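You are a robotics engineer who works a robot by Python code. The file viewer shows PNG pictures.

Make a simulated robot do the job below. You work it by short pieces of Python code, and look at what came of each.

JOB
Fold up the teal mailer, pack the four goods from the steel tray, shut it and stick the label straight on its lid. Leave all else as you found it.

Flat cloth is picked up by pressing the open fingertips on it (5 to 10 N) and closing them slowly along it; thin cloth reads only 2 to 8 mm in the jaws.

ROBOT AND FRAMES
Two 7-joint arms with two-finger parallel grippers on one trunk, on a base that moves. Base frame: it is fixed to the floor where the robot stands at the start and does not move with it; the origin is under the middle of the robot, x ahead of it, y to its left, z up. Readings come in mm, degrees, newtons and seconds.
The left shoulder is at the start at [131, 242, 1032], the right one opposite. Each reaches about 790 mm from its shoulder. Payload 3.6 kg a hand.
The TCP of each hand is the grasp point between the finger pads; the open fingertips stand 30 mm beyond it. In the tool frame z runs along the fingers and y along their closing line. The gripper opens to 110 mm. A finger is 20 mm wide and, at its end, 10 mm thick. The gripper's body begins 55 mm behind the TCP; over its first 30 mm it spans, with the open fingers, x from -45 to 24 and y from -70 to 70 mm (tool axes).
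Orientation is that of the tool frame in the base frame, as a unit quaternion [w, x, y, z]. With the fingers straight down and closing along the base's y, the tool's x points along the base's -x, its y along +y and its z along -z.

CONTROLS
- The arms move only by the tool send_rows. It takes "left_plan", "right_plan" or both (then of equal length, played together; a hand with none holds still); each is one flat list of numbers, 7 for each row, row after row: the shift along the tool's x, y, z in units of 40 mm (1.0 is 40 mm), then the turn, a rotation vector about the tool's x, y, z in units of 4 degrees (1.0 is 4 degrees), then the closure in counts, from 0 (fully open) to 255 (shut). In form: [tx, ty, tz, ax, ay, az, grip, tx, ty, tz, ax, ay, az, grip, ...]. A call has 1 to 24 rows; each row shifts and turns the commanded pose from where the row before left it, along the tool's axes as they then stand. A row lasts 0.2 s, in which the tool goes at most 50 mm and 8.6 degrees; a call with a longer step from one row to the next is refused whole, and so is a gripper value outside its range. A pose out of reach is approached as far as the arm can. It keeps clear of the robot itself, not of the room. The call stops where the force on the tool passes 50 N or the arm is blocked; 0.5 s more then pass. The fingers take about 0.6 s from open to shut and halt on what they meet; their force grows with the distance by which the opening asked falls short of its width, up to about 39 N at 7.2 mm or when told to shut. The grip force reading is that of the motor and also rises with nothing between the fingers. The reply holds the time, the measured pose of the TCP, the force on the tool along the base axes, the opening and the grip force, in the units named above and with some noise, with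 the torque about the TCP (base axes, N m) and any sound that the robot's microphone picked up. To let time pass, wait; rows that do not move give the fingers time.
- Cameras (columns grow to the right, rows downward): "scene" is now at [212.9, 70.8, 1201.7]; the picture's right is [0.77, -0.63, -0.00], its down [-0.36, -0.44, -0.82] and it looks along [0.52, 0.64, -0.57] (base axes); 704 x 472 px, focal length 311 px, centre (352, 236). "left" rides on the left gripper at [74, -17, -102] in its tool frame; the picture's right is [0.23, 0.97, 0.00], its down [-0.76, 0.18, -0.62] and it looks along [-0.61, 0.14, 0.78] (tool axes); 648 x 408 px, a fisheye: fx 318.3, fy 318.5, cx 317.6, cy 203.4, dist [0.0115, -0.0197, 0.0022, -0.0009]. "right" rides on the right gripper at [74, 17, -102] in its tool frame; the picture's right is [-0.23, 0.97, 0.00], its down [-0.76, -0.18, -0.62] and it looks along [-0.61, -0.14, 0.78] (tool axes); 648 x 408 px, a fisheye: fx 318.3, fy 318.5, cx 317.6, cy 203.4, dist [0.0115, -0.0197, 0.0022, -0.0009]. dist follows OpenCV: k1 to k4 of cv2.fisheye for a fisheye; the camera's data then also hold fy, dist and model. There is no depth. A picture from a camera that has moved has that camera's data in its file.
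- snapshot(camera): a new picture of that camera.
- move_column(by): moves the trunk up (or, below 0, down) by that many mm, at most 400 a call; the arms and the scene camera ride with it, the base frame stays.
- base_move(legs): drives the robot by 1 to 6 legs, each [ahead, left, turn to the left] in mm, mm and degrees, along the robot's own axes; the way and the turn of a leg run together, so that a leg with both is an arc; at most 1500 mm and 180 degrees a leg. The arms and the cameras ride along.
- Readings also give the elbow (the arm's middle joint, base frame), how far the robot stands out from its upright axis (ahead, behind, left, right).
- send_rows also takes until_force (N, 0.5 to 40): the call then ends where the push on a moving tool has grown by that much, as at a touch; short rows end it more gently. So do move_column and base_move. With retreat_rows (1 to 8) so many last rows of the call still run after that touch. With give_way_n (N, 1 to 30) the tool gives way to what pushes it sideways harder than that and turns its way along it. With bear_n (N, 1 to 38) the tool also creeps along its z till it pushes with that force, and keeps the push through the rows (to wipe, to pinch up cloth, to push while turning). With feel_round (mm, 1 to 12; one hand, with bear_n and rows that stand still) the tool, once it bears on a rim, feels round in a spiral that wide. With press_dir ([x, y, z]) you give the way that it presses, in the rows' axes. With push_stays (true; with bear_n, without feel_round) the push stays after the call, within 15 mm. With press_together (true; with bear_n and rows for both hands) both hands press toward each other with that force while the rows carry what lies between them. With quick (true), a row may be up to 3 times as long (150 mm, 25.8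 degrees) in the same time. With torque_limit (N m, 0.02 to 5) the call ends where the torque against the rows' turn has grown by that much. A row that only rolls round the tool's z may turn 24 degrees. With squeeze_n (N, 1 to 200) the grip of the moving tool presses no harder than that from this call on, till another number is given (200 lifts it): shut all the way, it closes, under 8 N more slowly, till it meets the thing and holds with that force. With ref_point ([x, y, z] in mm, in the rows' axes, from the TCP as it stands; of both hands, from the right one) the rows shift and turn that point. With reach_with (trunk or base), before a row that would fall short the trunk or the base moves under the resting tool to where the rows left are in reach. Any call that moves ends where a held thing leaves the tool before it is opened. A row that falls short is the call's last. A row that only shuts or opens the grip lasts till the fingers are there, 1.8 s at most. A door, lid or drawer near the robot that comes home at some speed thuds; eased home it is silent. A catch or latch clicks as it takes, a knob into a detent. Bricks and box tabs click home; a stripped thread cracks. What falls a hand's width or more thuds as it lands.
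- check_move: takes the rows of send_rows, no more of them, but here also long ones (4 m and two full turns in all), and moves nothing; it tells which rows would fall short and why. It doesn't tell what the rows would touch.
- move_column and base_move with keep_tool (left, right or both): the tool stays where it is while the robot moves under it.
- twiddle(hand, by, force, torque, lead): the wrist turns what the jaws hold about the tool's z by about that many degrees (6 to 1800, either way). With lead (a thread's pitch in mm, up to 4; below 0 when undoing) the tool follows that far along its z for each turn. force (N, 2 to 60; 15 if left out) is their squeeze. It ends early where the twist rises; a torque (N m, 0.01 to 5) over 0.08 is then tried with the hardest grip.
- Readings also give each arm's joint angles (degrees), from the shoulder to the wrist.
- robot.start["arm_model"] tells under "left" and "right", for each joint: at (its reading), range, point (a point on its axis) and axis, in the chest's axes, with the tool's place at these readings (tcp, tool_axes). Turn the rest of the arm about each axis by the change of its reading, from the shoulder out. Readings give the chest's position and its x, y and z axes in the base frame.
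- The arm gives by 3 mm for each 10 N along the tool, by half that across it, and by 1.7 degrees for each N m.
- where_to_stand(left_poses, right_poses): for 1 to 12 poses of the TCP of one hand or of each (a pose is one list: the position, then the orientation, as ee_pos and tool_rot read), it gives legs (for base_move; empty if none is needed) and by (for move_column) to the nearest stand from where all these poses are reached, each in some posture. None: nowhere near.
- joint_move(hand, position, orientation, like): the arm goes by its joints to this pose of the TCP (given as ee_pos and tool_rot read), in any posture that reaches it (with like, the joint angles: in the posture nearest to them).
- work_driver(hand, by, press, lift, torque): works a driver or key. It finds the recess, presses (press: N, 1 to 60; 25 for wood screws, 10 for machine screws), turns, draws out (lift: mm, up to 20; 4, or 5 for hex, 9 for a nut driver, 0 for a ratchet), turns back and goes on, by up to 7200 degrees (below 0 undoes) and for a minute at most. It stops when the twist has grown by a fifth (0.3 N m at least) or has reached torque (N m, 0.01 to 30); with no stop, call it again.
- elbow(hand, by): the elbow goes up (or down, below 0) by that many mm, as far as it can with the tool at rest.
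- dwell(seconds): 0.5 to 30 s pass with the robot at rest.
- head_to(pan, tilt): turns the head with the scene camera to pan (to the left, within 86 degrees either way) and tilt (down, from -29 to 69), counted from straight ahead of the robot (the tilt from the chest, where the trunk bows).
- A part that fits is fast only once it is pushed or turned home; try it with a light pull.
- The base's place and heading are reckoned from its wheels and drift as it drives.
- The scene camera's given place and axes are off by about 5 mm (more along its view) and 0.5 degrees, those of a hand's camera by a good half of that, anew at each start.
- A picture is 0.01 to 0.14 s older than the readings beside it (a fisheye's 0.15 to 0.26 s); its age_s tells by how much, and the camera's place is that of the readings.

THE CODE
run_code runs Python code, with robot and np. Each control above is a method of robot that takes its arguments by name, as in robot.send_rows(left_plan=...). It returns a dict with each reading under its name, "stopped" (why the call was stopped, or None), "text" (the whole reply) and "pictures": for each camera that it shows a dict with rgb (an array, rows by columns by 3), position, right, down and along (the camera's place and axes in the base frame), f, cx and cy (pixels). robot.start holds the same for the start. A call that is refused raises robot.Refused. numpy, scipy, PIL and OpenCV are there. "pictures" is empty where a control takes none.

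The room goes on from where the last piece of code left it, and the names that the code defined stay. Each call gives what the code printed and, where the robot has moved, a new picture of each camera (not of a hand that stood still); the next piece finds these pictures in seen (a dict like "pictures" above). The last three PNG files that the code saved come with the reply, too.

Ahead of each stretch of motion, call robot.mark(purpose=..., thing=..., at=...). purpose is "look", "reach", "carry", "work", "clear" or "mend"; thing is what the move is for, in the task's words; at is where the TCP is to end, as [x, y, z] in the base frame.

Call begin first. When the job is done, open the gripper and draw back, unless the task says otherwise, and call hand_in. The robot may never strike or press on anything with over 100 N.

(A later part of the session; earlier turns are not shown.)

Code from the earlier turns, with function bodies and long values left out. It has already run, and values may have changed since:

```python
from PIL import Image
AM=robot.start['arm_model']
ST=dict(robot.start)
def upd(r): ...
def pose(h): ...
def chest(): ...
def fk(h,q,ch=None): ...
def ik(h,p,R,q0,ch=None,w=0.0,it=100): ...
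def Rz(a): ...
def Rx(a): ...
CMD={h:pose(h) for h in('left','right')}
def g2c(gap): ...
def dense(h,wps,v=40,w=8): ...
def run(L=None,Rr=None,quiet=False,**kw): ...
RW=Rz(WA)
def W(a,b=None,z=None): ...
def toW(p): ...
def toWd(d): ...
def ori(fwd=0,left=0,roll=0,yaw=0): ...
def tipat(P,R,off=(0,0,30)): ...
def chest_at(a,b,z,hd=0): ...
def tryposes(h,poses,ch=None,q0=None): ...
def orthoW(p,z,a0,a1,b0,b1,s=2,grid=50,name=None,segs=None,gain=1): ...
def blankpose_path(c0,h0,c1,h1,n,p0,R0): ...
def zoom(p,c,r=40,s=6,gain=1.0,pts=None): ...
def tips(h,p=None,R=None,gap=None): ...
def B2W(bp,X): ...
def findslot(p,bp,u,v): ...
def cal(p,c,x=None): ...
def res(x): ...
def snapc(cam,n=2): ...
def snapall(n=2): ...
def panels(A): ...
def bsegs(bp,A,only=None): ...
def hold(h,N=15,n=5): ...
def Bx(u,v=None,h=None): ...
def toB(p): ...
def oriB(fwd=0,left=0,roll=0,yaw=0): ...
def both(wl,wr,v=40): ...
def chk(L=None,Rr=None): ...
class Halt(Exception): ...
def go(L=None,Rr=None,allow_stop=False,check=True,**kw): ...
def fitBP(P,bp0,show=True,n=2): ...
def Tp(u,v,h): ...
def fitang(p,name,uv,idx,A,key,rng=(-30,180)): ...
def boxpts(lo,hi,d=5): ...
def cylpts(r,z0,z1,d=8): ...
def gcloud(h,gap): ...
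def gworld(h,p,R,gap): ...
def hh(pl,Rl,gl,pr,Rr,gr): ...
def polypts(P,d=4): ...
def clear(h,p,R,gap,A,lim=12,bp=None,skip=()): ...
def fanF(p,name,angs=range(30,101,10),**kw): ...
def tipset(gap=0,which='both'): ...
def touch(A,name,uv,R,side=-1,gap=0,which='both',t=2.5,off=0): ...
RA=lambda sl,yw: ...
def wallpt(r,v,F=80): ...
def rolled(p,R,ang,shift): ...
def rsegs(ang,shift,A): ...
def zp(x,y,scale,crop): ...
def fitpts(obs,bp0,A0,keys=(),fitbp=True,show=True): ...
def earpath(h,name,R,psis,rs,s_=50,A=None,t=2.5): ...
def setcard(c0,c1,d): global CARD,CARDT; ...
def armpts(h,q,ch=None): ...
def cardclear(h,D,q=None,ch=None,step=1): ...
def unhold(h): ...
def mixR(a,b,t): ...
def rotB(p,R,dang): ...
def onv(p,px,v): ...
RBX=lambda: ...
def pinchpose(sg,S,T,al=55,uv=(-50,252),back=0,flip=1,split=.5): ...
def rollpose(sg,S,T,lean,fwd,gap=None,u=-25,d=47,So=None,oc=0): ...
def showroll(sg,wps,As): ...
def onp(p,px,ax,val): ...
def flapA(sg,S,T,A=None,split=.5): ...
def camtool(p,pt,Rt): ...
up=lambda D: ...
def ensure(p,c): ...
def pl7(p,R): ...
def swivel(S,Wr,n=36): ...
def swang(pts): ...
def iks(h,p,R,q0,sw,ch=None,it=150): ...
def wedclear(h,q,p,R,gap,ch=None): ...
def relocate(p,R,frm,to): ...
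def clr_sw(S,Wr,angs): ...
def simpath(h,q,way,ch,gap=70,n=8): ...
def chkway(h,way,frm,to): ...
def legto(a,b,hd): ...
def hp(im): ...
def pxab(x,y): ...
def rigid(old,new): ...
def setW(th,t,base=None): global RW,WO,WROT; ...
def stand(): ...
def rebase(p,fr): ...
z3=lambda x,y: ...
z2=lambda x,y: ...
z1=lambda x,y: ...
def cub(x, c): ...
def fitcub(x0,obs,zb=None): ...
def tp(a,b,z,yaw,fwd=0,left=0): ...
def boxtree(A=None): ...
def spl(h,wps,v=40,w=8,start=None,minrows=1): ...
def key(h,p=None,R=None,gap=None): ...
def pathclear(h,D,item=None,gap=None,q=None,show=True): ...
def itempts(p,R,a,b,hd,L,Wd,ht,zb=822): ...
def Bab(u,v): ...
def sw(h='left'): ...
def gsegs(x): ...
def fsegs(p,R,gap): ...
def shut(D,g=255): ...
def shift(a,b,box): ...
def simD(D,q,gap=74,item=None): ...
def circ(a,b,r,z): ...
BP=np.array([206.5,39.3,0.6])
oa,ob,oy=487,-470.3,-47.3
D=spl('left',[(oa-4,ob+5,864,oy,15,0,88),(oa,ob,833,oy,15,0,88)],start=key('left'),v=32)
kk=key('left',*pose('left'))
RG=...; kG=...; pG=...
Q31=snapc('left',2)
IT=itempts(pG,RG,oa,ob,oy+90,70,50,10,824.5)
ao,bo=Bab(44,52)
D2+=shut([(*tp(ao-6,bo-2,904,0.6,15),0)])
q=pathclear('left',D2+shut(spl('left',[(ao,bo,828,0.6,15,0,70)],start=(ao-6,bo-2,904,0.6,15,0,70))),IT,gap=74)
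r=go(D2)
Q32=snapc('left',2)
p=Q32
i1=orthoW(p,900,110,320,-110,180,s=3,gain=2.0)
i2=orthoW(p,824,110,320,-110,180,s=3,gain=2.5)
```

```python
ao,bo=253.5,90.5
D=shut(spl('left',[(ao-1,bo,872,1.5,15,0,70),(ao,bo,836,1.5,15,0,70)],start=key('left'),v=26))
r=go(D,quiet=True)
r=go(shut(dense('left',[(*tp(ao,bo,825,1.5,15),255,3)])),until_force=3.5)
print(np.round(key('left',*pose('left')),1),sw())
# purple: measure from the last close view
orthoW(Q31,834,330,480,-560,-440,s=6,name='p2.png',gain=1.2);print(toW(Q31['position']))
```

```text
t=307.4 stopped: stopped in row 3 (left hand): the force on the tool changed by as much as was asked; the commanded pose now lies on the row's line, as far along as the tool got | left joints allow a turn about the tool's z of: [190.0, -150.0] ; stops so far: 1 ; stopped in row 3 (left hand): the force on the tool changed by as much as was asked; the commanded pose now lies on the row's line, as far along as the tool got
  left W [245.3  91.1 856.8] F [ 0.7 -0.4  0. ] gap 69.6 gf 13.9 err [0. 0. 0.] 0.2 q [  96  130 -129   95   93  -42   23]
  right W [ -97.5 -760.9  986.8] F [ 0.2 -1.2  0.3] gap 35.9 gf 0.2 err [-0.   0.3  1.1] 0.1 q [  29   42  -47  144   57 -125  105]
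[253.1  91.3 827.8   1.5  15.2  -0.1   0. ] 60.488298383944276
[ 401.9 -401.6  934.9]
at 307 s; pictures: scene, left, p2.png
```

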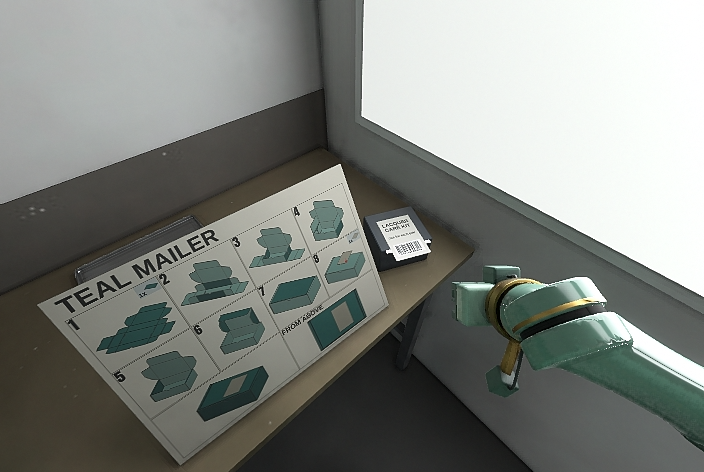

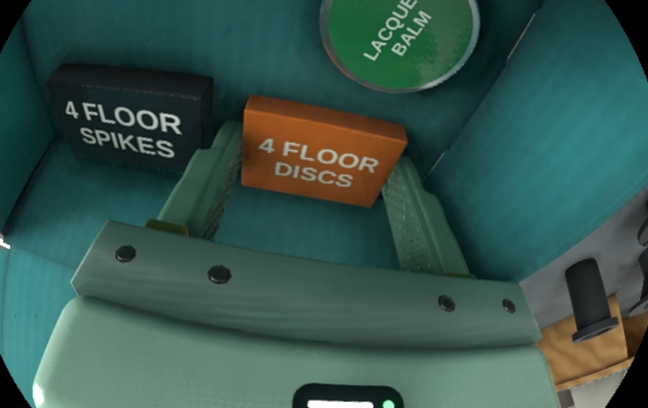

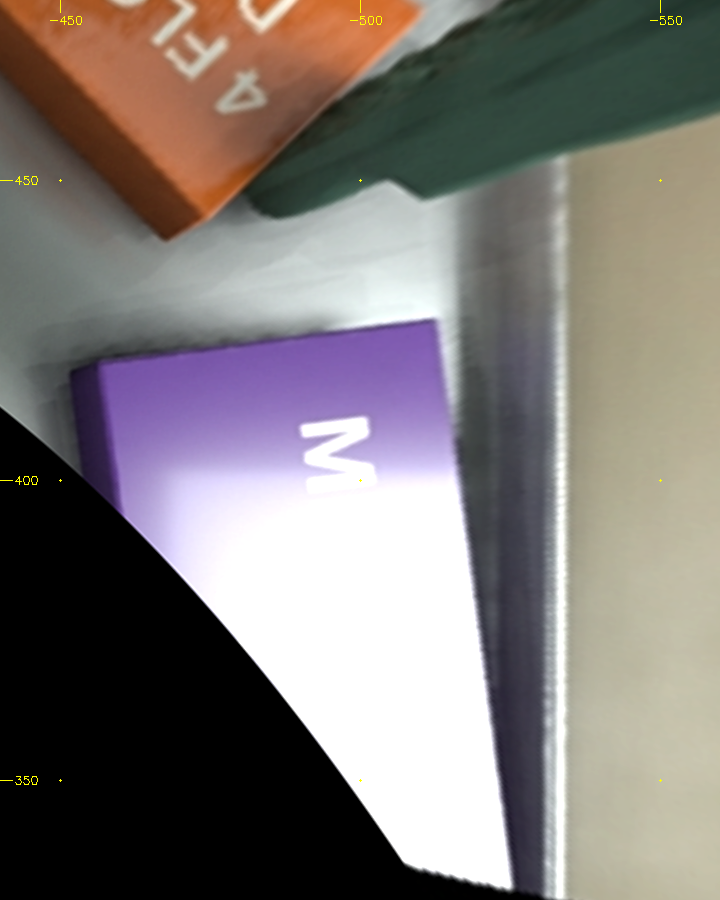

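```python
k=key('left',gap=75)
kM=(398,-375,900,5,0,0,66)
Dout=spl('left',[(k[0]-10,k[1],882,1.5,15,0,75),(k[0]-22,k[1]-34,930,1,12,0,75),(230,-150,935,2,6,0,70),(335,-265,925,4,0,0,66),kM],start=k,v=42)
q1,s=simD(Dout,np.array(ST['left_joint angles'],float),75);print(s)
wp=[(408,-484,862,7,0,0,64),(410,-486,825,7,0,0,64)]
print(simD(spl('left',wp,start=kM),q1,64)[1])
robot.mark(purpose='clear',thing='orange pack of floor discs',at=[float(a) for a in tp(k[0]-22,k[1]-34,930,1,12)[0]])
p,R=CMD['left'];r=go([(p,R,g2c(75))],quiet=True);print(ST['left_finger_gap'])
robot.mark(purpose='reach',thing='purple pack of microfibre cloth',at=[float(a) for a in tp(410,-486,825,7)[0]])
r=go(Dout);print(sw(),toW(ST['left_elbow']))
q=np.array(ST['left_joint angles'],float);print(wedclear('left',q,*pose('left'),66))
print(simD(spl('left',wp,start=kM),q,64)[1])
for s_ in(70,62,55):
    q2,e=iks('left',*tp(*kM[:6]),q,s_);print(s_,q2.round(),(toW(fk('left',q2)[2][3])-toW(fk('left',q)[2][3])).round(),simD(spl('left',wp,start=kM),q2,64)[1])
```

```text
card arm/hand [77 28] box 9 q [ 74  59 -79  79 109 -96  95] sw 90 dq 11 e 0 n 15
card arm/hand [10 82] box 232 q [ 72  33 -79  45 103 -88  87] sw 95 dq 11 e 0 n 4
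74.5
t=312.0 stopped: None | left joints allow a turn about the tool's z of: [270.0, -80.0] ; stops so far: 1
  left W [ 398.  -373.1  930.1] F [ 0.2 -0.6 -0.3] gap 67.1 gf 0.1 err [-0.   1.9  0.1] 0.6 q [ 73  59 -78  78 110 -96  95]
  right W [ -96.9 -760.   986.9] F [ 0.3 -0.1 -0.5] gap 35.9 gf 0.2 err [0.6 1.3 1.2] 0.1 q [  29   42  -48  143   57 -124  105]
91.14226880608048 [ 233.5 -142.  1173.6]
(94, 81, 'cam')
card arm/hand [ 8 82] box 232 q [ 71  32 -78  44 102 -88  86] sw 96 dq 11 e 0 n 4
70 [  97.   58. -115.   78.  118.  -79.   88.] [ 11. -15.  58.] card arm/hand [39 82] box 232 q [  83   31 -111   44  124  -74   81] sw 67 dq 11 e 0 n 4
62 [ 104.   55. -128.   78.  122.  -72.   85.] [ 12. -26.  78.] card arm/hand [47 82] box 232 q [  87   30 -122   44  132  -70   78] sw 58 dq 11 e 0 n 4
55 [ 110.   52. -138.   78.  126.  -67.   82.] [ 13. -37.  95.] card arm/hand [51 82] box 232 q [  89   28 -129   44  138  -67   76] sw 51 dq 11 e 0 n 4
at 312 s; pictures: scene, left
```

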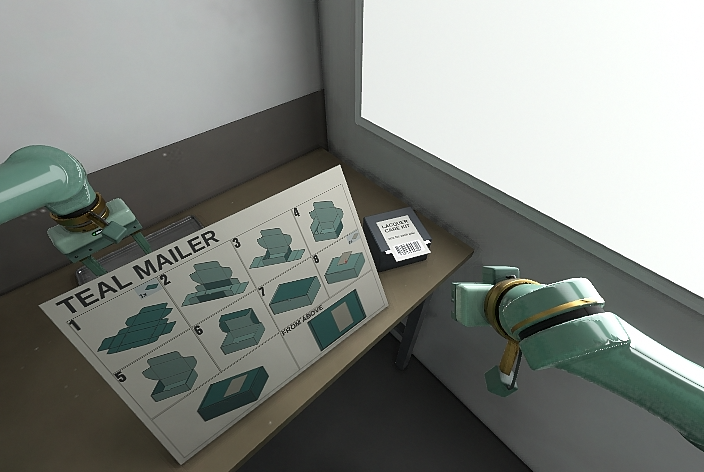

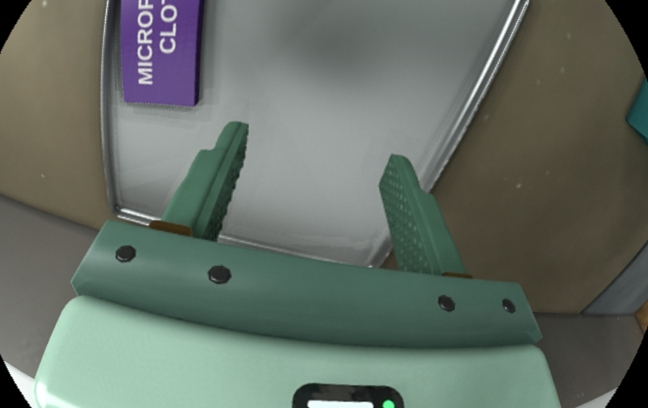

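```python
r=upd(robot.elbow(hand='left',by=68));print(sw())
pa,pb=411.5,-485
D=spl('left',[(pa-2,pb+6,862,7,0,0,64),(pa,pb,845,7,0,0,64)],start=key('left'),v=30)+[(*tp(pa,pb,841,7),g2c(64))]
print(simD(D,np.array(ST['left_joint angles'],float),64)[1])
r=go(D);print(sw(),wedclear('left',np.array(ST['left_joint angles'],float),*pose('left'),64))
Q33=snapc('left',3);kk=key('left',*pose('left'));print(np.round(kk,1))
pt,Rt=tp(kk[0],kk[1],834,kk[3])
orthoW(Q33,834,360,460,-560,-430,s=8,name='p2.png',gain=1.2,segs=fsegs(pt,Rt,ST['left_finger_gap']));print(toW(Q33['position']))
```

```text
65.93905041873592
card arm/hand [56 81] box 219 q [  88   32 -118   48  128  -73   82] sw 62 dq 8 e 0 n 6
t=315.4 stopped: None | left joints allow a turn about the tool's z of: [260.0, -100.0] ; stops so far: 1
  left W [ 411.6 -485.1  871.2] F [0.  0.2 0.4] gap 63.3 gf 0.0 err [ 0.1 -0.1  0.2] 0.2 q [  88   33 -118   49  128  -73   82]
  right W [ -97.4 -759.8  987.1] F [ 0.   0.4 -0.1] gap 35.9 gf 0.1 err [0.1 1.4 1.4] 0.1 q [  29   42  -47  144   57 -125  105]
62.37193864472252 (59, 86, 'cam')
[ 411.6 -485.2  841.2    7.1   -0.    -0.1   64. ]
[ 336.5 -510.8  972.6]
at 315 s; pictures: scene, left, p2.png
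```

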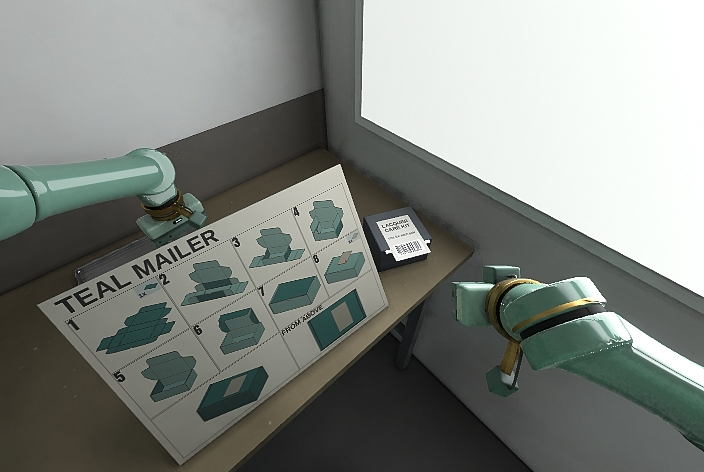

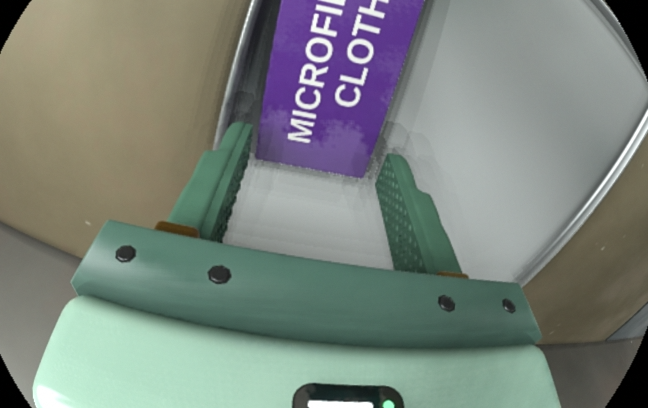

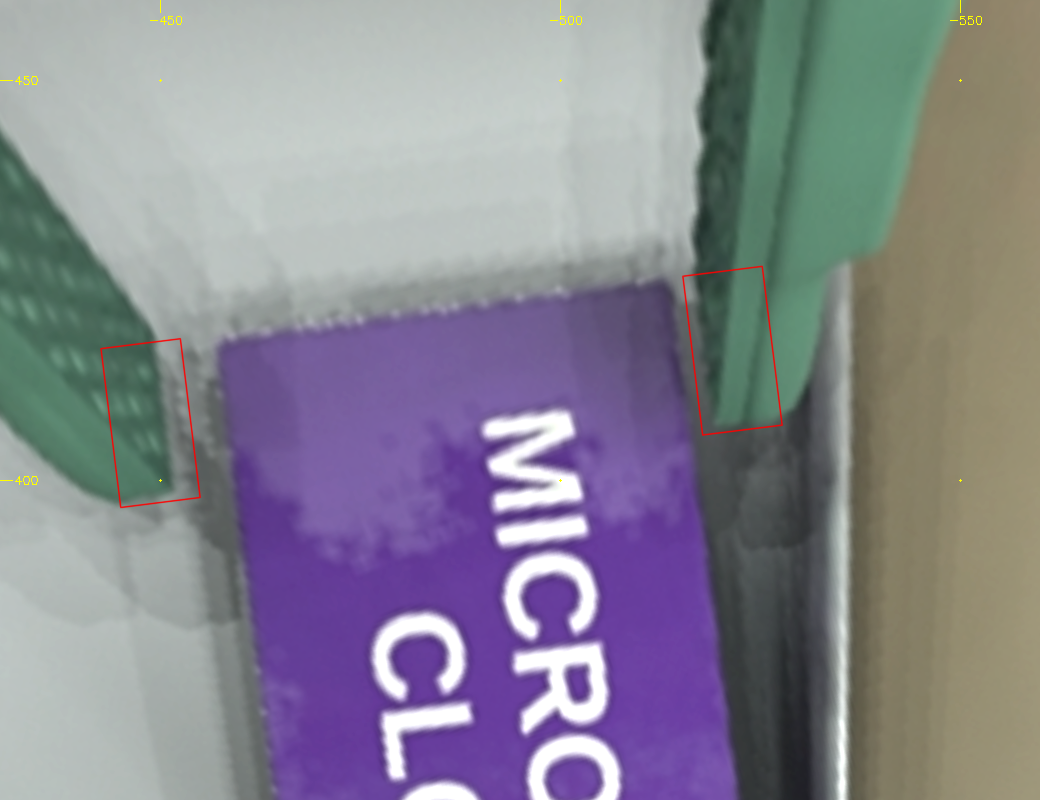

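```python
pa,pb=409.5,-485.7
r=go(dense('left',[(*tp(pa,pb,836,7),None,1),(*tp(pa,pb,821,7),None,3)]),until_force=3)
kk=key('left',*pose('left'));print(np.round(kk,1),sw())
if r.get('stopped') and kk[2]<827:
    kG=(pa,pb,kk[2]+1.2,7,0,0,57);pG,RG=tp(*kG[:6]);r=go([(pG,RG,255)],squeeze_n=26)
```

```text
t=317.0 stopped: stopped in row 4 (left hand): the force on the tool changed by as much as was asked; the commanded pose now lies on the row's line, as far along as the tool got | left joints allow a turn about the tool's z of: [260.0, -100.0] ; stops so far: 1 ; stopped in row 4 (left hand): the force on the tool changed by as much as was asked; the commanded pose now lies on the row's line, as far along as the tool got
  left W [ 409.6 -486.   853.9] F [-0.3  0.   0.4] gap 63.3 gf 0.0 err [0. 0. 0.] 0.2 q [  86   31 -117   46  128  -72   81]
  right W [ -97.6 -759.9  987.1] F [0.5 0.1 1. ] gap 35.9 gf 0.2 err [-0.1  1.3  1.4] 0.1 q [  29   42  -47  144   57 -125  105]
[ 409.6 -486.1  823.9    7.1   -0.    -0.1   64. ] 62.39643811531627
t=318.0 stopped: None | left joints allow a turn about the tool's z of: [260.0, -100.0] ; stops so far: 1
  left W [ 410.1 -486.   856.3] F [-0.9 -0.7 -0.2] gap 56.3 gf 22.9 err [ 0.6 -0.3  1.2] 0.3 q [  86   32 -117   46  128  -72   81]
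  right W [ -97.4 -760.   987. ] F [-0.7 -0.1  0.6] gap 35.9 gf 0.0 err [0.1 1.2 1.3] 0.1 q [  29   42  -47  144   57 -125  105]
at 318 s; pictures: scene, left
```

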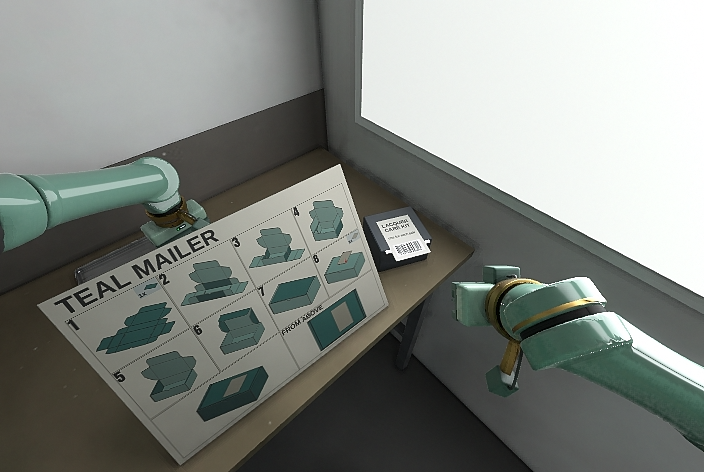

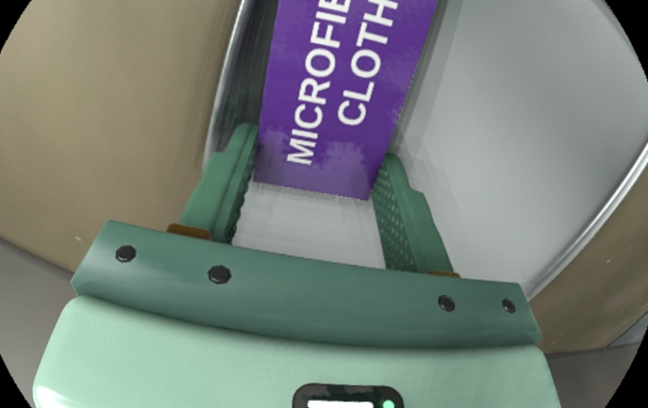

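```python
IT=itempts(pG,RG,357.5,-493,7,129,57,10,824.5)
ap,bp_=179,-49
way=[(410,-482,865,6,0,0,57),(405,-390,905,-10,0,0,57),(335,-265,928,-38,0,0,57),(232,-160,935,-68,0,0,57),(ap+4,bp_-22,930,-87,0,0,57),(ap,bp_,915,-89.4,0,0,57)]
D2=shut(spl('left',way,start=kG,v=40))+shut([(*tp(ap,bp_,908,-89.4),0)])
q=pathclear('left',D2+shut(spl('left',[(ap,bp_,826,-89.4,0,0,57)],start=(ap,bp_,908,-89.4,0,0,57))),IT,gap=57);print(q.round())
```

```text
[ 410 -482  863] box 300 body/DR card 51 item arm 73 sw 63
[ 409 -454  886] box 271 body/DR card 55 item arm 93 sw 64
[ 407 -418  898] box 234 body/DR card 53 item arm 105 sw 66
[ 404 -382  907] box 197 body/DR card 49 item arm 114 sw 68
[ 391 -347  915] box 154 item/DR card 38 item arm 118 sw 70
[ 372 -315  921] box 114 item/DR card 33 item arm 113 sw 72
[ 349 -284  926] box 82 item/DR card 61 item arm 96 sw 75
[ 327 -255  929] box 59 item/DR card 66 body arm 86 sw 78
[ 301 -228  932] box 42 body/DR card 67 body arm 82 sw 81
[ 273 -203  934] box 34 item/PR card 69 body arm 86 sw 84
[ 246 -177  935] box 34 item/IR card 96 body arm 102 sw 86
[ 223 -147  935] box 34 item/IR card 122 body arm 128 sw 88
[ 202 -115  934] box 33 item/IR card 155 body arm 159 sw 90
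[186 -81 931] box 30 item/IR card 191 body arm 194 sw 91
[179 -49 915] box 19 item/PR card 224 body arm 225 sw 92
[179 -49 908] box 14 f-/F card 224 body arm 224 sw 92
[179 -49 881] box 9 f-/F card 223 body arm 223 sw 93
[179 -49 853] box 6 f-/F card 222 body arm 222 sw 93
[179 -49 826] box 5 f-/F card 221 body arm 221 sw 94
[ 122.  142. -134.  120.   87.  -94.  -31.]
at 318 s; pictures: none, as the robot has not moved
```

```python
robot.mark(purpose='carry',thing='purple pack of microfibre cloth',at=[float(a) for a in tp(ap,bp_,826,-89.4)[0]])
r=go(D2);print(sw(),toW(ST['left_elbow']))
Q34=snapc('left',2);p=Q34;kk=key('left',*pose('left'));print(np.round(kk,1),toW(p['position']))
i1=orthoW(p,kk[2]+8,110,320,-110,180,s=3,gain=2.0);i2=orthoW(p,824,110,320,-110,180,s=3,gain=2.5)
Image.fromarray(np.hstack([i1,i2])).save('p1.png')
```

```text
t=321.6 stopped: None | left joints allow a turn about the tool's z of: [150.0, -200.0] ; stops so far: 1
  left W [177.4 -46.3 936.3] F [0.1 0.2 0. ] gap 56.3 gf 22.2 err [-1.6  2.7 -1.7] 0.2 q [ 105  138 -116  128  100  -94  -26]
  right W [ -97.4 -759.7  987. ] F [-0.1  0.   0.4] gap 35.9 gf 0.0 err [0.1 1.5 1.3] 0.2 q [  29   42  -47  144   57 -125  105]
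86.05745777863262 [ -67.9   88.6 1190.7]
[177.4 -46.4 906.3 -89.5   0.2   0.    0. ] [ 160.2   28.7 1036.5]
at 322 s; pictures: scene, left, p1.png
```

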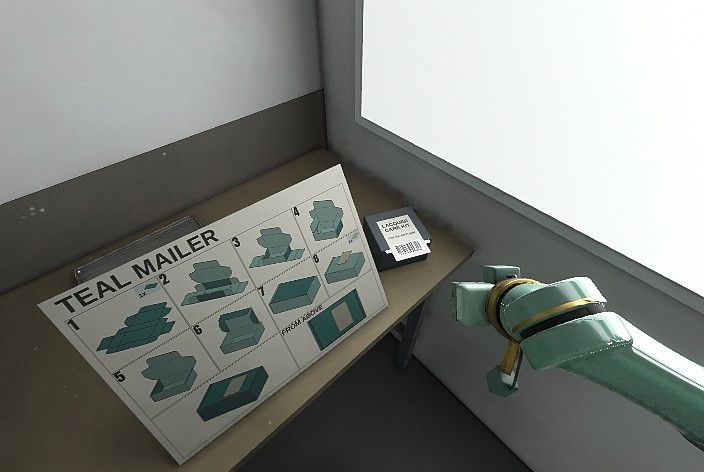

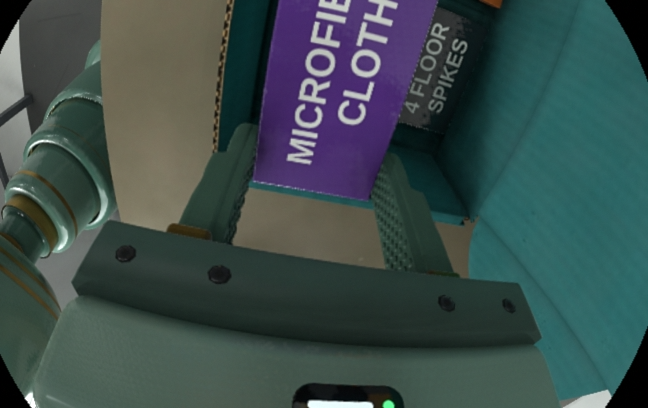

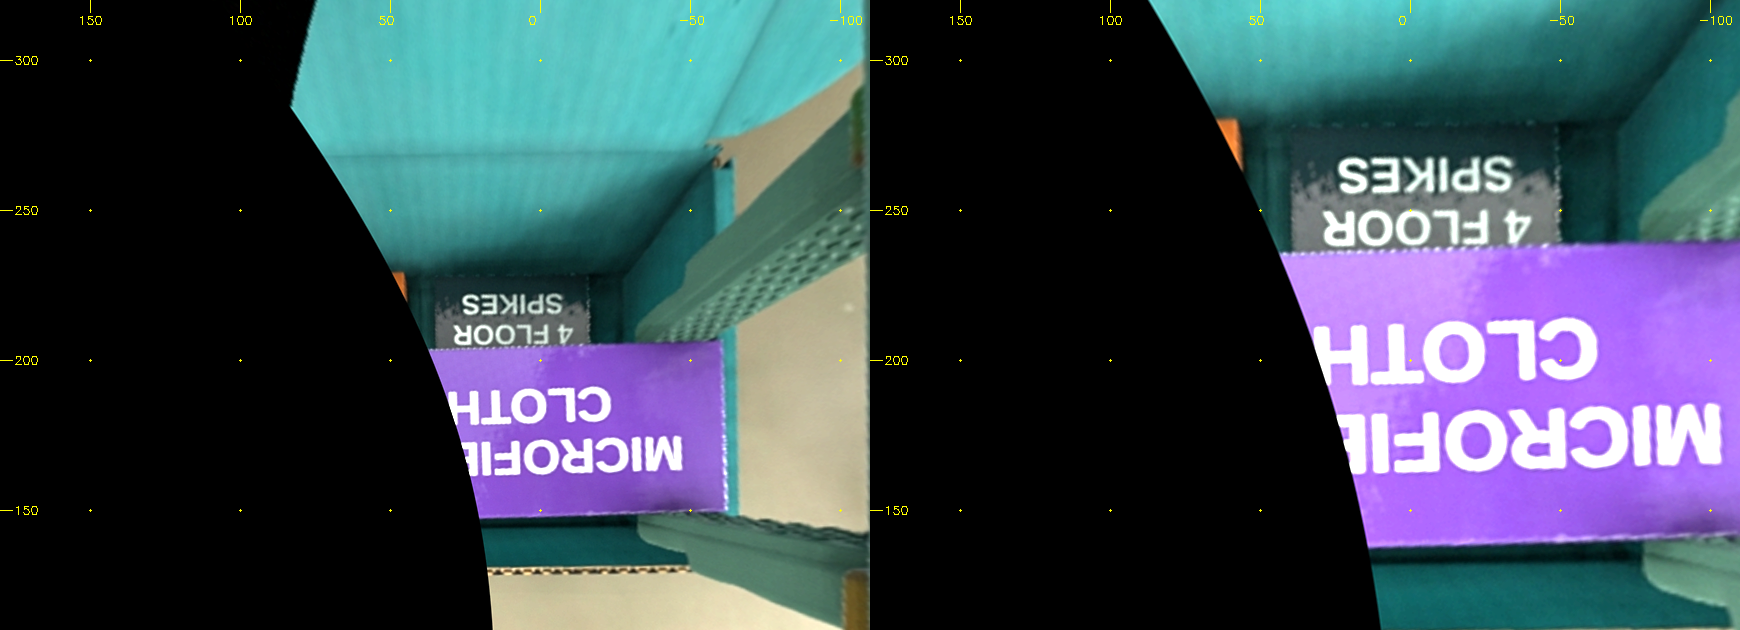

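```python
ap,bp_=180,-47
D=shut(spl('left',[(ap,bp_,870,-90.2,0,0,57),(ap,bp_,838,-90.2,0,0,57)],start=key('left'),v=26))
r=go(D,quiet=True);print(np.round(key('left',*pose('left')),1),ST['left_force'])
r=go(shut(dense('left',[(*tp(ap,bp_,822,-90.2),255,4)])),until_force=3.5)
print(np.round(key('left',*pose('left')),1),sw())
```

```text
[180.4 -46.7 834.3 -90.3   0.   -0.2   0. ] [-0.6, 0.5, 0.2]
t=324.2 stopped: stopped in row 4 (left hand): the force on the tool changed by as much as was asked; the commanded pose now lies on the row's line, as far along as the tool got | left joints allow a turn about the tool's z of: [140.0, -200.0] ; stops so far: 1 ; stopped in row 4 (left hand): the force on the tool changed by as much as was asked; the commanded pose now lies on the row's line, as far along as the tool got
  left W [179.3 -46.8 853. ] F [0.7 0.1 1.5] gap 56.3 gf 22.8 err [0. 0. 0.] 0.3 q [ 107  132 -134  119   85  -76  -31]
  right W [ -97.6 -759.8  987.2] F [-0.6 -0.8  0. ] gap 35.9 gf 0.0 err [-0.1  1.4  1.5] 0.2 q [  29   42  -47  144   57 -125  105]
[179.2 -46.7 823.  -90.3  -0.2  -0.2   0. ] 75.2881404953237
at 324 s; pictures: scene, left
```

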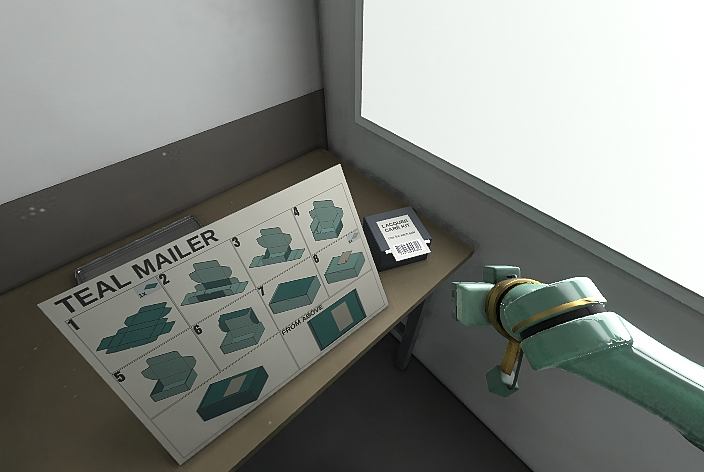

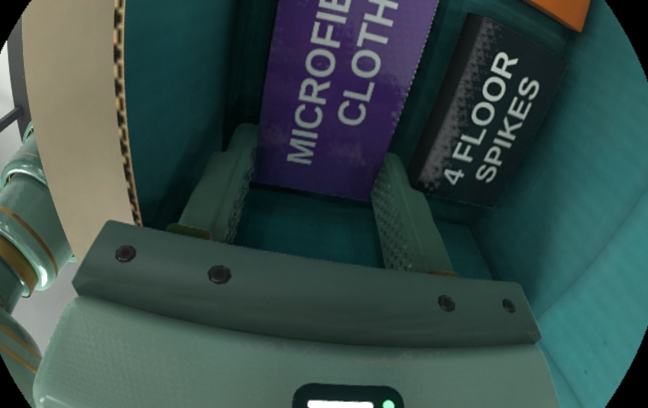

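```python
k=key('left',gap=61)
robot.mark(purpose='clear',thing='purple pack of microfibre cloth',at=[float(a) for a in tp(150,10,1000,-60,10)[0]])
p,R=CMD['left'];r=go([(p+[0,0,0.7],R,g2c(61))],quiet=True,squeeze_n=200);print(ST['left_finger_gap'])
Dout=spl('left',[(k[0],k[1]+1,880,-90.2,0,0,61),(k[0]-8,k[1]+12,945,-80,3,0,55),(160,0,995,-60,8,0,40)],start=k,v=36)
q1,s=simD(Dout,np.array(ST['left_joint angles'],float),61);print(s)
r=go(Dout+[Dout[-1]]);print(sw())
Q35=snapc('left',3)
orthoW(Q35,834,110,320,-110,180,s=4,gain=2.0,name='p1.png')
```

```text
61.2
card arm/hand [224 225] box 4 q [ 68 145 -96 127 122 -63 -30] sw 59 dq 16 e 25 n 7
t=327.0 stopped: None | left joints allow a turn about the tool's z of: [120.0, -250.0] ; stops so far: 1
  left W [ 157.3    6.  1025.7] F [ 0.3 -0.6  0.4] gap 40.1 gf 0.0 err [-0.6  2.4  1. ] 0.2 q [ 43 147 -95 126 136 -39 -51]
  right W [ -97.4 -759.9  987.7] F [-0.1  0.7 -0.2] gap 35.9 gf 0.1 err [0.1 1.3 2. ] 0.2 q [  29   42  -47  144   57 -125  105]
34.86893277145738
at 327 s; pictures: scene, left, p1.png
```

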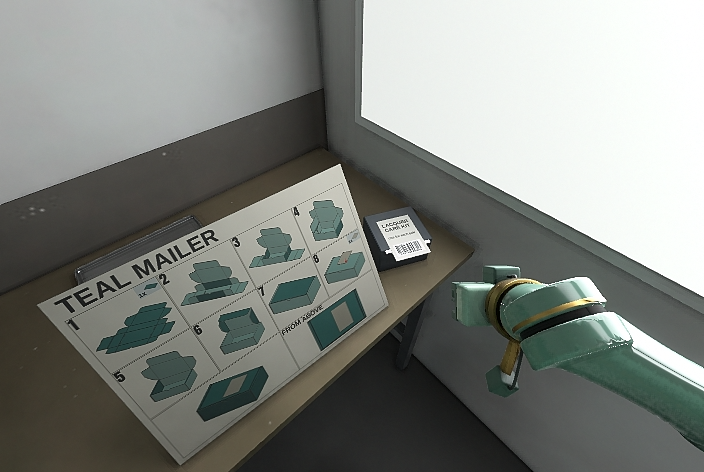

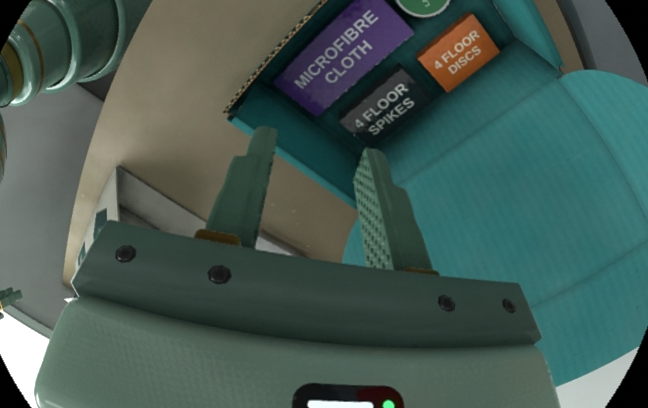

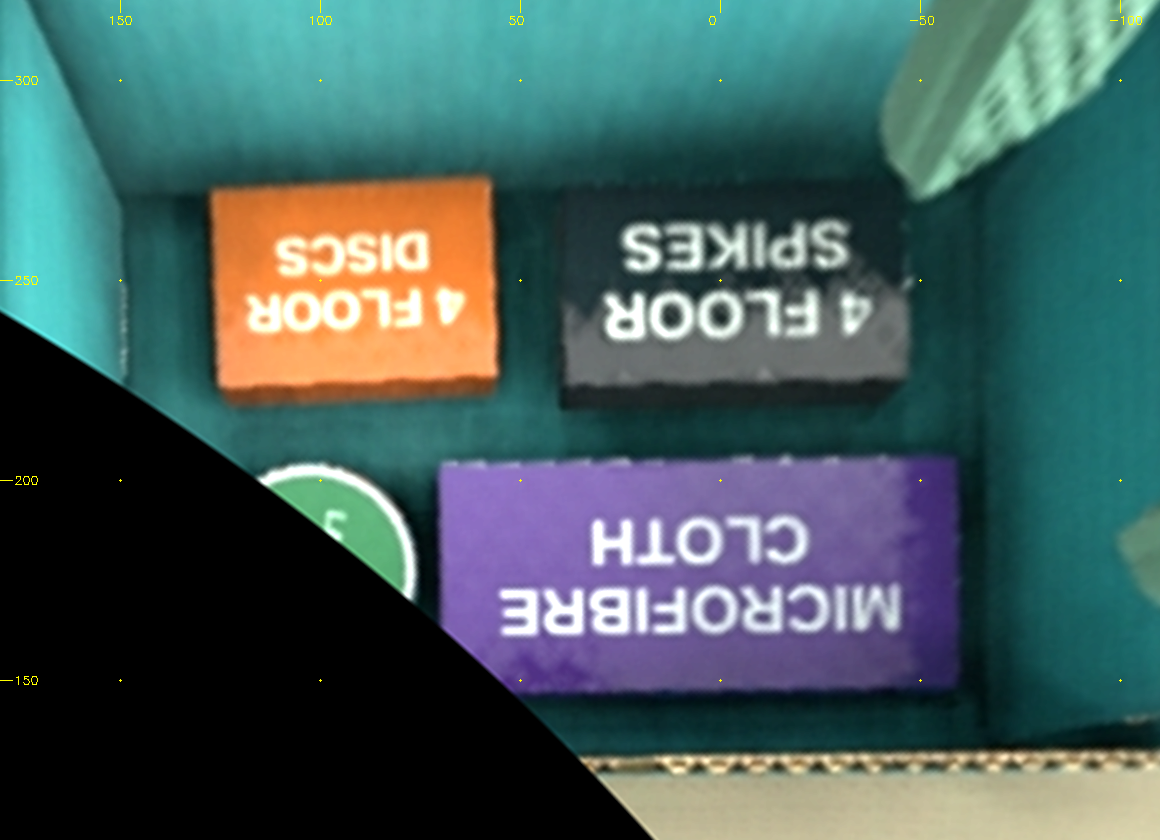

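```python
def RB_(): return RW@Rz(BP[2])
def lidf(phi): a=np.radians(phi);return np.array([-np.cos(a),0,np.sin(a)]),np.array([-np.sin(a),0,-np.cos(a)])
LW=109.;VV=np.array([0,1.,0])
def flappose(sg,phi,D,gam=30,s0=100,w0=44,uh=80,hh_=75,back=0,cam=1,dm=0):
    s,n=lidf(phi);d=np.radians(D);w=sg*VV*np.cos(d)+n*np.sin(d);m=-sg*VV*np.sin(d)+n*np.cos(d);g=np.radians(gam)
    z=-(np.cos(g)*s+np.sin(g)*w);x=cam*(np.sin(g)*s-np.cos(g)*w);y=np.cross(z,x)
    tip=np.array([uh,sg*LW,hh_])+s0*s+w0*w-back*z+dm*m;R=RB_()@np.array([x,y,z]).T
    return tipat(Bx(tip),R),R
def tuckpose(phi,T,gam=30,t0=38,v0=60,sg=1,uh=80,hh_=75,back=0,cam=1,ld=147.5):
    s,n=lidf(phi);d=np.radians(T);t=s*np.cos(d)+n*np.sin(d);g=np.radians(gam);o=sg*VV
    z=-(np.cos(g)*t+np.sin(g)*o);x=cam*(np.sin(g)*t-np.cos(g)*o);y=np.cross(z,x)
    tip=np.array([uh,v0,hh_])+ld*s+t0*t-back*z;R=RB_()@np.array([x,y,z]).T
    return tipat(Bx(tip),R),R
RG_={h:np.array(AM[h]['range']) for h in('left','right')}
def simP(h,P,q,ch,card=False):
    Q=[];em=0;cl=999
    for p,R in P:
        q,e=ik(h,p,R,q,ch,it=40);em=max(em,e);Q.append(q)
        if em>20: break
        if card: cl=min(cl,*wedclear(h,q,p,R,10,ch)[:2])
    Q=np.array(Q);mg=np.minimum(Q-RG_[h][:,0],RG_[h][:,1]-Q).min()
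    return Q,em,mg,cl,(np.abs(np.diff(Q,axis=0)).max() if len(Q)>1 else 0)
rng=np.random.default_rng(1)
def configs(h,p,R,ch,n=40):
    out=[]
    for _ in range(n):
        q,e=ik(h,p,R,rng.uniform(RG_[h][:,0]+10,RG_[h][:,1]-10),ch,it=60)
        if e<1 and all(np.abs(q-o).max()>18 for o in out): out.append(q)
    return out
def flappath(sg,gam,cam=1):
    return [flappose(sg,ph,D,gam,cam=cam,uh=uh) for ph,D,uh in zip(np.r_[np.linspace(112,76,13),np.linspace(71,44,7)],np.r_[np.linspace(0,96,13),[96]*7],np.r_[np.linspace(83,79,13),[79]*7])]
import time;t0=time.time()
for cz in(1240,1160):
  ch=chest_at(-265,40,cz)
  for h,sg in(('left',1),('right',-1)):
    P=flappath(sg,30)
    print(cz,h,'wrist dist',[round(np.linalg.norm(p-R[:,2]*190-fk(h,np.zeros(7),ch)[2][1])) for p,R in P[::3]])
    for q in configs(h,*P[0],ch,30):
        Q,em,mg,cl,dq=simP(h,P,q,ch,h=='right')
        if em<3: print('  ',Q[0].round().astype(int),Q[-1].round().astype(int),'mg %.0f cl %.0f dq %.0f sw %.0f..%.0f'%(mg,cl,dq,swang(fk(h,Q[0],ch)[2]),swang(fk(h,Q[-1],ch)[2])))
print(time.time()-t0)
```

```text
1240 left wrist dist [607, 499, 402, 338, 325, 308, 327]
1240 right wrist dist [612, 504, 406, 340, 325, 307, 325]
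1160 left wrist dist [578, 474, 377, 309, 290, 257, 262]
   [  84   15  -34   44  150 -162 -163] [  66   29 -103  138   38 -154  -18] mg 2 cl 999 dq 19 sw 144..108
1160 right wrist dist [584, 479, 381, 311, 290, 256, 260]
   [  86   14  -38   40  149 -157 -170] [  66   30 -103  138   33 -148  -23] mg 2 cl 12 dq 20 sw -140..-108
7.335983514785767
at 327 s; pictures: none, as the robot has not moved
```

```python
def flappath(sg,gam,ph0,cam=1):
    return [flappose(sg,ph0,0,gam,cam=cam,back=60)]+[flappose(sg,ph,D,gam,cam=cam,uh=uh) for ph,D,uh in zip(np.r_[np.linspace(ph0,74,13),np.linspace(69,44,6)],np.r_[np.linspace(0,96,13),[96]*6],np.r_[np.linspace(81,79,13),[79]*6])]
t0=time.time()
for ph0,a0,cz in((95,-265,1240),(95,-265,1200),(88,-265,1240)):
  ch=chest_at(a0,40,cz)
  for h,sg in(('left',1),('right',-1)):
    P=flappath(sg,30,ph0)
    print(ph0,cz,h,'wrist dist',[round(np.linalg.norm(p-R[:,2]*190-fk(h,np.zeros(7),ch)[2][1])) for p,R in P[::3]])
    for q in configs(h,*P[0],ch,50):
        Q,em,mg,cl,dq=simP(h,P,q,ch,h=='right')
        if em<3: print('  ',Q[0].round().astype(int),Q[-1].round().astype(int),'mg %.0f cl %.0f dq %.0f sw %.0f..%.0f'%(mg,cl,dq,swang(fk(h,Q[0],ch)[2]),swang(fk(h,Q[-1],ch)[2])))
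print(time.time()-t0)
```

```text
95 1240 left wrist dist [523, 459, 378, 325, 315, 309, 325]
95 1240 right wrist dist [529, 465, 382, 328, 315, 308, 324]
95 1200 left wrist dist [513, 445, 362, 307, 295, 283, 292]
   [  72   26  -29   75  140 -149 -170] [  32   30  -76  131   -7 -113  -63] mg 2 cl 999 dq 10 sw 143..136
95 1200 right wrist dist [519, 451, 367, 310, 295, 282, 291]
   [  72   24  -28   72  140 -151 -170] [  28   30  -72  131  -11 -107  -69] mg 2 cl 33 dq 10 sw -145..-139
88 1240 left wrist dist [481, 431, 360, 316, 313, 309, 325]
88 1240 right wrist dist [487, 436, 364, 319, 314, 308, 324]
22.922337770462036
at 327 s; pictures: none, as the robot has not moved
```

```python
ch=chest();qn=np.array(ST['left_joint angles'],float)
def tuckpath(gam,sg,v0,cam,phm=50):
    K=[(106,6,50),(106,6,0)]+[(ph,T,0) for ph,T in zip(np.linspace(106,phm,11)[1:],np.linspace(6,phm-3,11)[1:])]+[(ph,T,0) for ph,T in zip(np.linspace(phm,102,7)[1:],np.linspace(phm-3,106,7)[1:])]
    return [tuckpose(ph,T,gam,v0=v0,sg=sg,cam=cam,back=b) for ph,T,b in K]
for gam,sg,v0 in((0,1,0),(20,1,0),(20,-1,0)):
  for cam in(1,-1):
    P=tuckpath(gam,sg,v0,cam)
    print(gam,sg,v0,'camera dir',(RW.T@P[0][1][:,0]).round(1),'wrist dist',[round(np.linalg.norm(p-R[:,2]*190-fk('left',np.zeros(7),ch)[2][1])) for p,R in P[::3]])
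    for q in configs('left',*P[0],ch,50):
        Q,em,mg,cl,dq=simP('left',P,q,ch)
        if em<3: print('  ',Q[0].round().astype(int),Q[11].round().astype(int),Q[-1].round().astype(int),'mg %.0f dq %.0f sw %.0f..%.0f..%.0f'%(mg,dq,swang(fk('left',Q[0],ch)[2]),swang(fk('left',Q[11],ch)[2]),swang(fk('left',Q[-1],ch)[2])))
```

```text
0 1 0 camera dir [ 0. -1.  0.] wrist dist [524, 415, 301, 282, 328, 334]
0 1 0 camera dir [-0.  1.  0.] wrist dist [524, 415, 301, 282, 328, 334]
20 1 0 camera dir [ 0.1 -0.9  0.3] wrist dist [570, 465, 371, 355, 390, 397]
20 1 0 camera dir [-0.1  0.9 -0.3] wrist dist [570, 465, 371, 355, 390, 397]
20 -1 0 camera dir [0.  0.9 0.3] wrist dist [480, 373, 246, 221, 275, 285]
20 -1 0 camera dir [-0.  -0.9 -0.3] wrist dist [480, 373, 246, 221, 275, 285]
at 327 s; pictures: none, as the robot has not moved
```

```python
m=AM['left']
_,R0_,pts,ax=fk('left',np.zeros(7),(np.zeros(3),np.eye(3)));print(pts.round(0));print(ax.round(2));print(_.round(),R0_.round(2))
ch=chest_at(-265,40,1240);P=flappath(1,30,92)
for q in configs('left',*P[0],ch,40)[:8]:
    Q,em,mg,cl,dq=simP('left',P,q,ch);print(Q[0].round().astype(int),Q[-1].round().astype(int),len(Q),round(em))
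print('end configs')
for q in configs('left',*P[-1],ch,40)[:12]:
    Q,em,mg,cl,dq=simP('left',P[::-1],q,ch);print(Q[0].round().astype(int),Q[-1].round().astype(int),len(Q),round(em),round(swang(fk('left',q,ch)[2])))
```

```text
[[  19.  174.    0.]
 [  19.  241.    0.]
 [  19.  242.  -93.]
 [  49.  242. -312.]
 [  20.  242. -404.]
 [  20.  242. -600.]
 [  20.  242. -655.]]
[[ 0.  -1.  -0. ]
 [ 1.   0.   0. ]
 [-0.  -0.   1. ]
 [ 0.  -1.  -0. ]
 [-0.  -0.   1. ]
 [-0.  -0.9  0.5]
 [-0.   0.   1. ]]
[  20.  242. -790.] [[-1.  0.  0.]
 [ 0.  1. -0.]
 [-0. -0. -1.]]
[-63 142  54  77 162 -72 130] [-64 145  49  78 162 -61 125] 2 31
[ 117   38 -126   77  162  -72  130] [ 134   29 -145  111  121  -12  170] 6 90
[-64 142  56  77 -60  73 -89] [-64 145  49  78 -50  61 -89] 2 30
[ 126  -17  145   77   41   95 -160] [ 124  -21  145   87   58   84 -157] 3 25
[  69   33  -41   77 -137  124  -96] [ 128  -13 -145  130 -162   84  148] 16 49
[126 -17 145  77 -82 -95  78] [124 -21 145  87 -74 -84  71] 3 25
[ 112   40 -116   77  -67   76  -87] [ 128  -13 -145  130 -162   84  148] 16 49
[  76   38  -54   77  131 -113  164] [ 134   29 -145  111  121  -12  170] 6 90
end configs
[  75   21 -126  123   41 -145    3] [  53   32  -33   96  107 -113 -170] 17 22 85
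[  30   30  -78  123  -12 -106  -60] [  61   18  -14   77  134 -162 -166] 20 9 134
[ -22  -21  -19  123  -37  -28 -151] [  61   18  -14   77  134 -162 -166] 20 9 -139
[  50   31 -100  123  101  124   58] [  60   17  -13   77  162  162 -135] 20 27 113
[  84   13 -136  123   57 -151   21] [  84   50  -84  103  106  -69 -170] 16 21 70
[ 12  24 -59 123 102  88  49] [  60   17  -13   77  162  162 -135] 20 27 154
at 327 s; pictures: none, as the robot has not moved
```

```python
t0=time.time()
def search(h,P,ch,n=24,card=False,top=3):
    res=[]
    for q in configs(h,*P[0],ch,n):
        Q,em,mg,cl,dq=simP(h,P,q,ch,False)
        if em<3: res.append((mg,dq,Q))
    res.sort(key=lambda r:-r[0]);return res[:top]
def show(h,res,ch):
    for mg,dq,Q in res: print('    ',Q[0].round().astype(int),Q[len(Q)*2//3].round().astype(int),Q[-1].round().astype(int),'mg %.0f dq %.0f sw %.0f..%.0f'%(mg,dq,swang(fk(h,Q[0],ch)[2]),swang(fk(h,Q[-1],ch)[2])))
for cz in(1240,1170):
 ch=chest_at(-265,40,cz)
 for gam,cam in((40,-1),(55,-1),(45,1),(60,1)):
  for ph0 in(112,95):
    P=flappath(1,gam,ph0,cam)
    print(cz,gam,cam,ph0,'wrist dist',[round(np.linalg.norm(p-R[:,2]*190-fk('left',np.zeros(7),ch)[2][1])) for p,R in P[::3]]);show('left',search('left',P,ch,16),ch)
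print(time.time()-t0)
```

```text
1240 40 -1 112 wrist dist [617, 521, 406, 324, 306, 315, 348]
1240 40 -1 95 wrist dist [526, 455, 363, 306, 304, 315, 348]
     [  73   38  -52   70  138 -110  -24] [  35   22  -57  128   29 -123  106] [  32   30  -84  116  -23 -107  129] mg 12 dq 15 sw 119..131
1240 55 -1 112 wrist dist [612, 510, 386, 306, 307, 342, 394]
1240 55 -1 95 wrist dist [537, 456, 356, 298, 308, 342, 394]
     [  60   35  -33   65  141 -114  -31] [ -1  -3 -33 126 -25 -71  55] [ -7   8 -39 104 -93 -54 120] mg 11 dq 15 sw 133..-177
     [  55   21   -6   65  133 -140  -14] [-10 -21 -23 126 -28 -53  29] [ -13   -2  -29  104 -112  -41  125] mg 2 dq 37 sw 162..-161
     [ 81  46 -79  65 162 -89 -52] [  34   26  -68  126    4 -112  109] [  29   27  -86  104  -41 -107  139] mg 2 dq 39 sw 95..131
1240 45 1 112 wrist dist [615, 516, 398, 315, 303, 322, 362]
1240 45 1 95 wrist dist [529, 454, 359, 301, 302, 322, 362]
1240 60 1 112 wrist dist [611, 508, 384, 305, 312, 354, 411]
1240 60 1 95 wrist dist [542, 459, 358, 301, 314, 354, 411]
     [ 110   37 -145   63  -10   82 -134] [  37   28  -75  124   -1 -112  -64] [  32   26  -90   99  -42 -113  -34] mg 2 dq 20 sw 44..127
1170 40 -1 112 wrist dist [594, 495, 380, 293, 267, 265, 288]
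     [  94   21  -57   31  162 -143   -7] [  68   28  -75  137   73 -153  149] [  64   28 -109  131   22 -152  163] mg 2 dq 19 sw 121..107
1170 40 -1 95 wrist dist [506, 428, 333, 270, 264, 265, 288]
     [  88   44  -61   77  148 -109  -18] [  69   28  -76  137   74 -152  150] [  64   27 -110  131   24 -153  165] mg 4 dq 18 sw 112..106
     [103  47 -88  77 157 -94 -31] [  99   28 -104  137   77 -133  163] [  66   27 -112  131   29 -157  170] mg 2 dq 21 sw 92..104
1170 55 -1 112 wrist dist [584, 479, 353, 263, 257, 284, 329]
1170 55 -1 95 wrist dist [511, 424, 317, 250, 257, 284, 329]
1170 45 1 112 wrist dist [591, 489, 370, 281, 261, 269, 300]
1170 45 1 95 wrist dist [507, 426, 326, 261, 259, 269, 300]
     [  67   26  -14   77  146 -149 -170] [  15   -9  -35  138   -2 -110 -125] [  5  19 -53 128 -52 -75 -87] mg 2 dq 16 sw 154..169
1170 60 1 112 wrist dist [581, 475, 348, 259, 260, 295, 345]
1170 60 1 95 wrist dist [513, 424, 316, 249, 260, 295, 345]
19.10236096382141
at 327 s; pictures: none, as the robot has not moved
```

```python
t0=time.time();ch=chest()
def tuckpath(gam,sg,v0,cam,phm=52,Tm=35,phe=112,t0_=38):
    K=[(108,4,45),(108,4,0)]+[(ph,T,0) for ph,T in zip(np.linspace(108,phm,10)[1:],np.linspace(4,Tm,10)[1:])]+[(ph,T,0) for ph,T in zip(np.linspace(phm,phe,9)[1:],np.linspace(Tm,106,9)[1:])]
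    return [tuckpose(ph,T,gam,t0=t0_,v0=v0,sg=sg,cam=cam,back=b) for ph,T,b in K]
for gam,sg,v0 in((0,1,30),(15,1,0),(30,1,-20),(30,1,-60),(45,1,-60),(80,-1,-75)):
  for cam in(1,-1):
    P=tuckpath(gam,sg,v0,cam)
    print(gam,sg,v0,cam,'camera dir',(RW.T@P[0][1][:,0]).round(1),'wrist dist',[round(np.linalg.norm(p-R[:,2]*190-fk('left',np.zeros(7),ch)[2][1])) for p,R in P[::3]]);show('left',search('left',P,ch,24),ch)
print(time.time()-t0)
```

```text
0 1 30 1 camera dir [ 0. -1.  0.] wrist dist [558, 449, 333, 305, 321, 335, 367]
0 1 30 -1 camera dir [-0.  1.  0.] wrist dist [558, 449, 333, 305, 321, 335, 367]
15 1 0 1 camera dir [ 0.1 -1.   0.3] wrist dist [575, 466, 358, 332, 347, 360, 392]
15 1 0 -1 camera dir [-0.1  1.  -0.3] wrist dist [575, 466, 358, 332, 347, 360, 392]
30 1 -20 1 camera dir [ 0.1 -0.9  0.5] wrist dist [593, 489, 393, 369, 382, 397, 428]
30 1 -20 -1 camera dir [-0.1  0.9 -0.5] wrist dist [593, 489, 393, 369, 382, 397, 428]
30 1 -60 1 camera dir [ 0.1 -0.9  0.5] wrist dist [569, 461, 359, 332, 346, 363, 397]
     [-59 128 -90  50  -2 162 144] [   4  114 -120  121   36  136   42] [ -5 113 -97 109  56 126  56] mg 2 dq 18 sw -66..-19
     [-41 127 -80  50  -3 138 170] [  30  124 -133  121   44  110   59] [  28  117 -115  109   58  104   66] mg 2 dq 17 sw -39..-1
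     [121  52  90  50  -2 162 144] [164  69  73 121  25 155  26] [144  67 102 109  48 150  42] mg 2 dq 26 sw -66..-35
30 1 -60 -1 camera dir [-0.1  0.9 -0.5] wrist dist [569, 461, 359, 332, 346, 363, 397]
     [-31 125 -74  50 -10 130   1] [  57  142 -136  121   42   75  -97] [  64  130 -128  109   53   72  -97] mg 3 dq 17 sw -24..29
     [124  52  91  50   0 157 -31] [ 164   69   73  121   25  155 -154] [ 144   67  102  109   48  150 -138] mg 2 dq 30 sw -62..-35
45 1 -60 1 camera dir [ 0.2 -0.7  0.7] wrist dist [592, 494, 409, 386, 398, 416, 450]
     [ 151   69  109   33  -71 -155  119] [ 165   71   73  109  -30 -159  -13] [ 158   71   93   95  -31 -143  -16] mg 2 dq 22 sw -17..-27
     [ 167   71  114   33  -96 -147  118] [ 168   71   71  109  -33 -156  -16] [ 162   71   90   95  -34 -140  -18] mg 2 dq 23 sw 4..-25
45 1 -60 -1 camera dir [-0.2  0.7 -0.7] wrist dist [592, 494, 409, 386, 398, 416, 450]
     [-18 109 -67  33 -31 149  -4] [  60  138 -135  109   23   85  -86] [  67  125 -128   95   31   83  -84] mg 7 dq 21 sw -2..29
     [144  68 106  33 -22 162 -22] [ 165   71   73  109   11  159 -152] [ 144   70  102   95   32  155 -137] mg 2 dq 28 sw -27..-34
80 -1 -75 1 camera dir [0.2 0.2 1. ] wrist dist [441, 379, 308, 276, 290, 330, 386]
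     [ 34   8  34  97  42 123   0] [-14  11  22 134  41 147  78] [ -1  27  19 112  47 153  87] mg 7 dq 12 sw -170..147
     [46 -5 51 97 39 97 17] [ -2 -11  35 134  58 104 102] [ 11   4  36 112  59 106 112] mg 7 dq 14 sw -146..180
     [  27   21   22   97  -19 -153  -74] [  -8    0   28  134  -43 -122   -3] [   7   10   31  112  -43 -117    6] mg 7 dq 13 sw 169..171
80 -1 -75 -1 camera dir [-0.2 -0.2 -1. ] wrist dist [441, 379, 308, 276, 290, 330, 386]
     [ -46  128    6   97  147 -152 -151] [ -56  144  -12  134  125 -116  -44] [ -55  140  -11  112  122 -120  -57] mg 3 dq 14 sw 36..10
     [  41    0   43   97   41  107 -170] [ -8  -1  29 134  53 121 -86] [  5  13  28 112  57 123 -76] mg 2 dq 14 sw -156..166
22.17446756362915
at 327 s; pictures: none, as the robot has not moved
```

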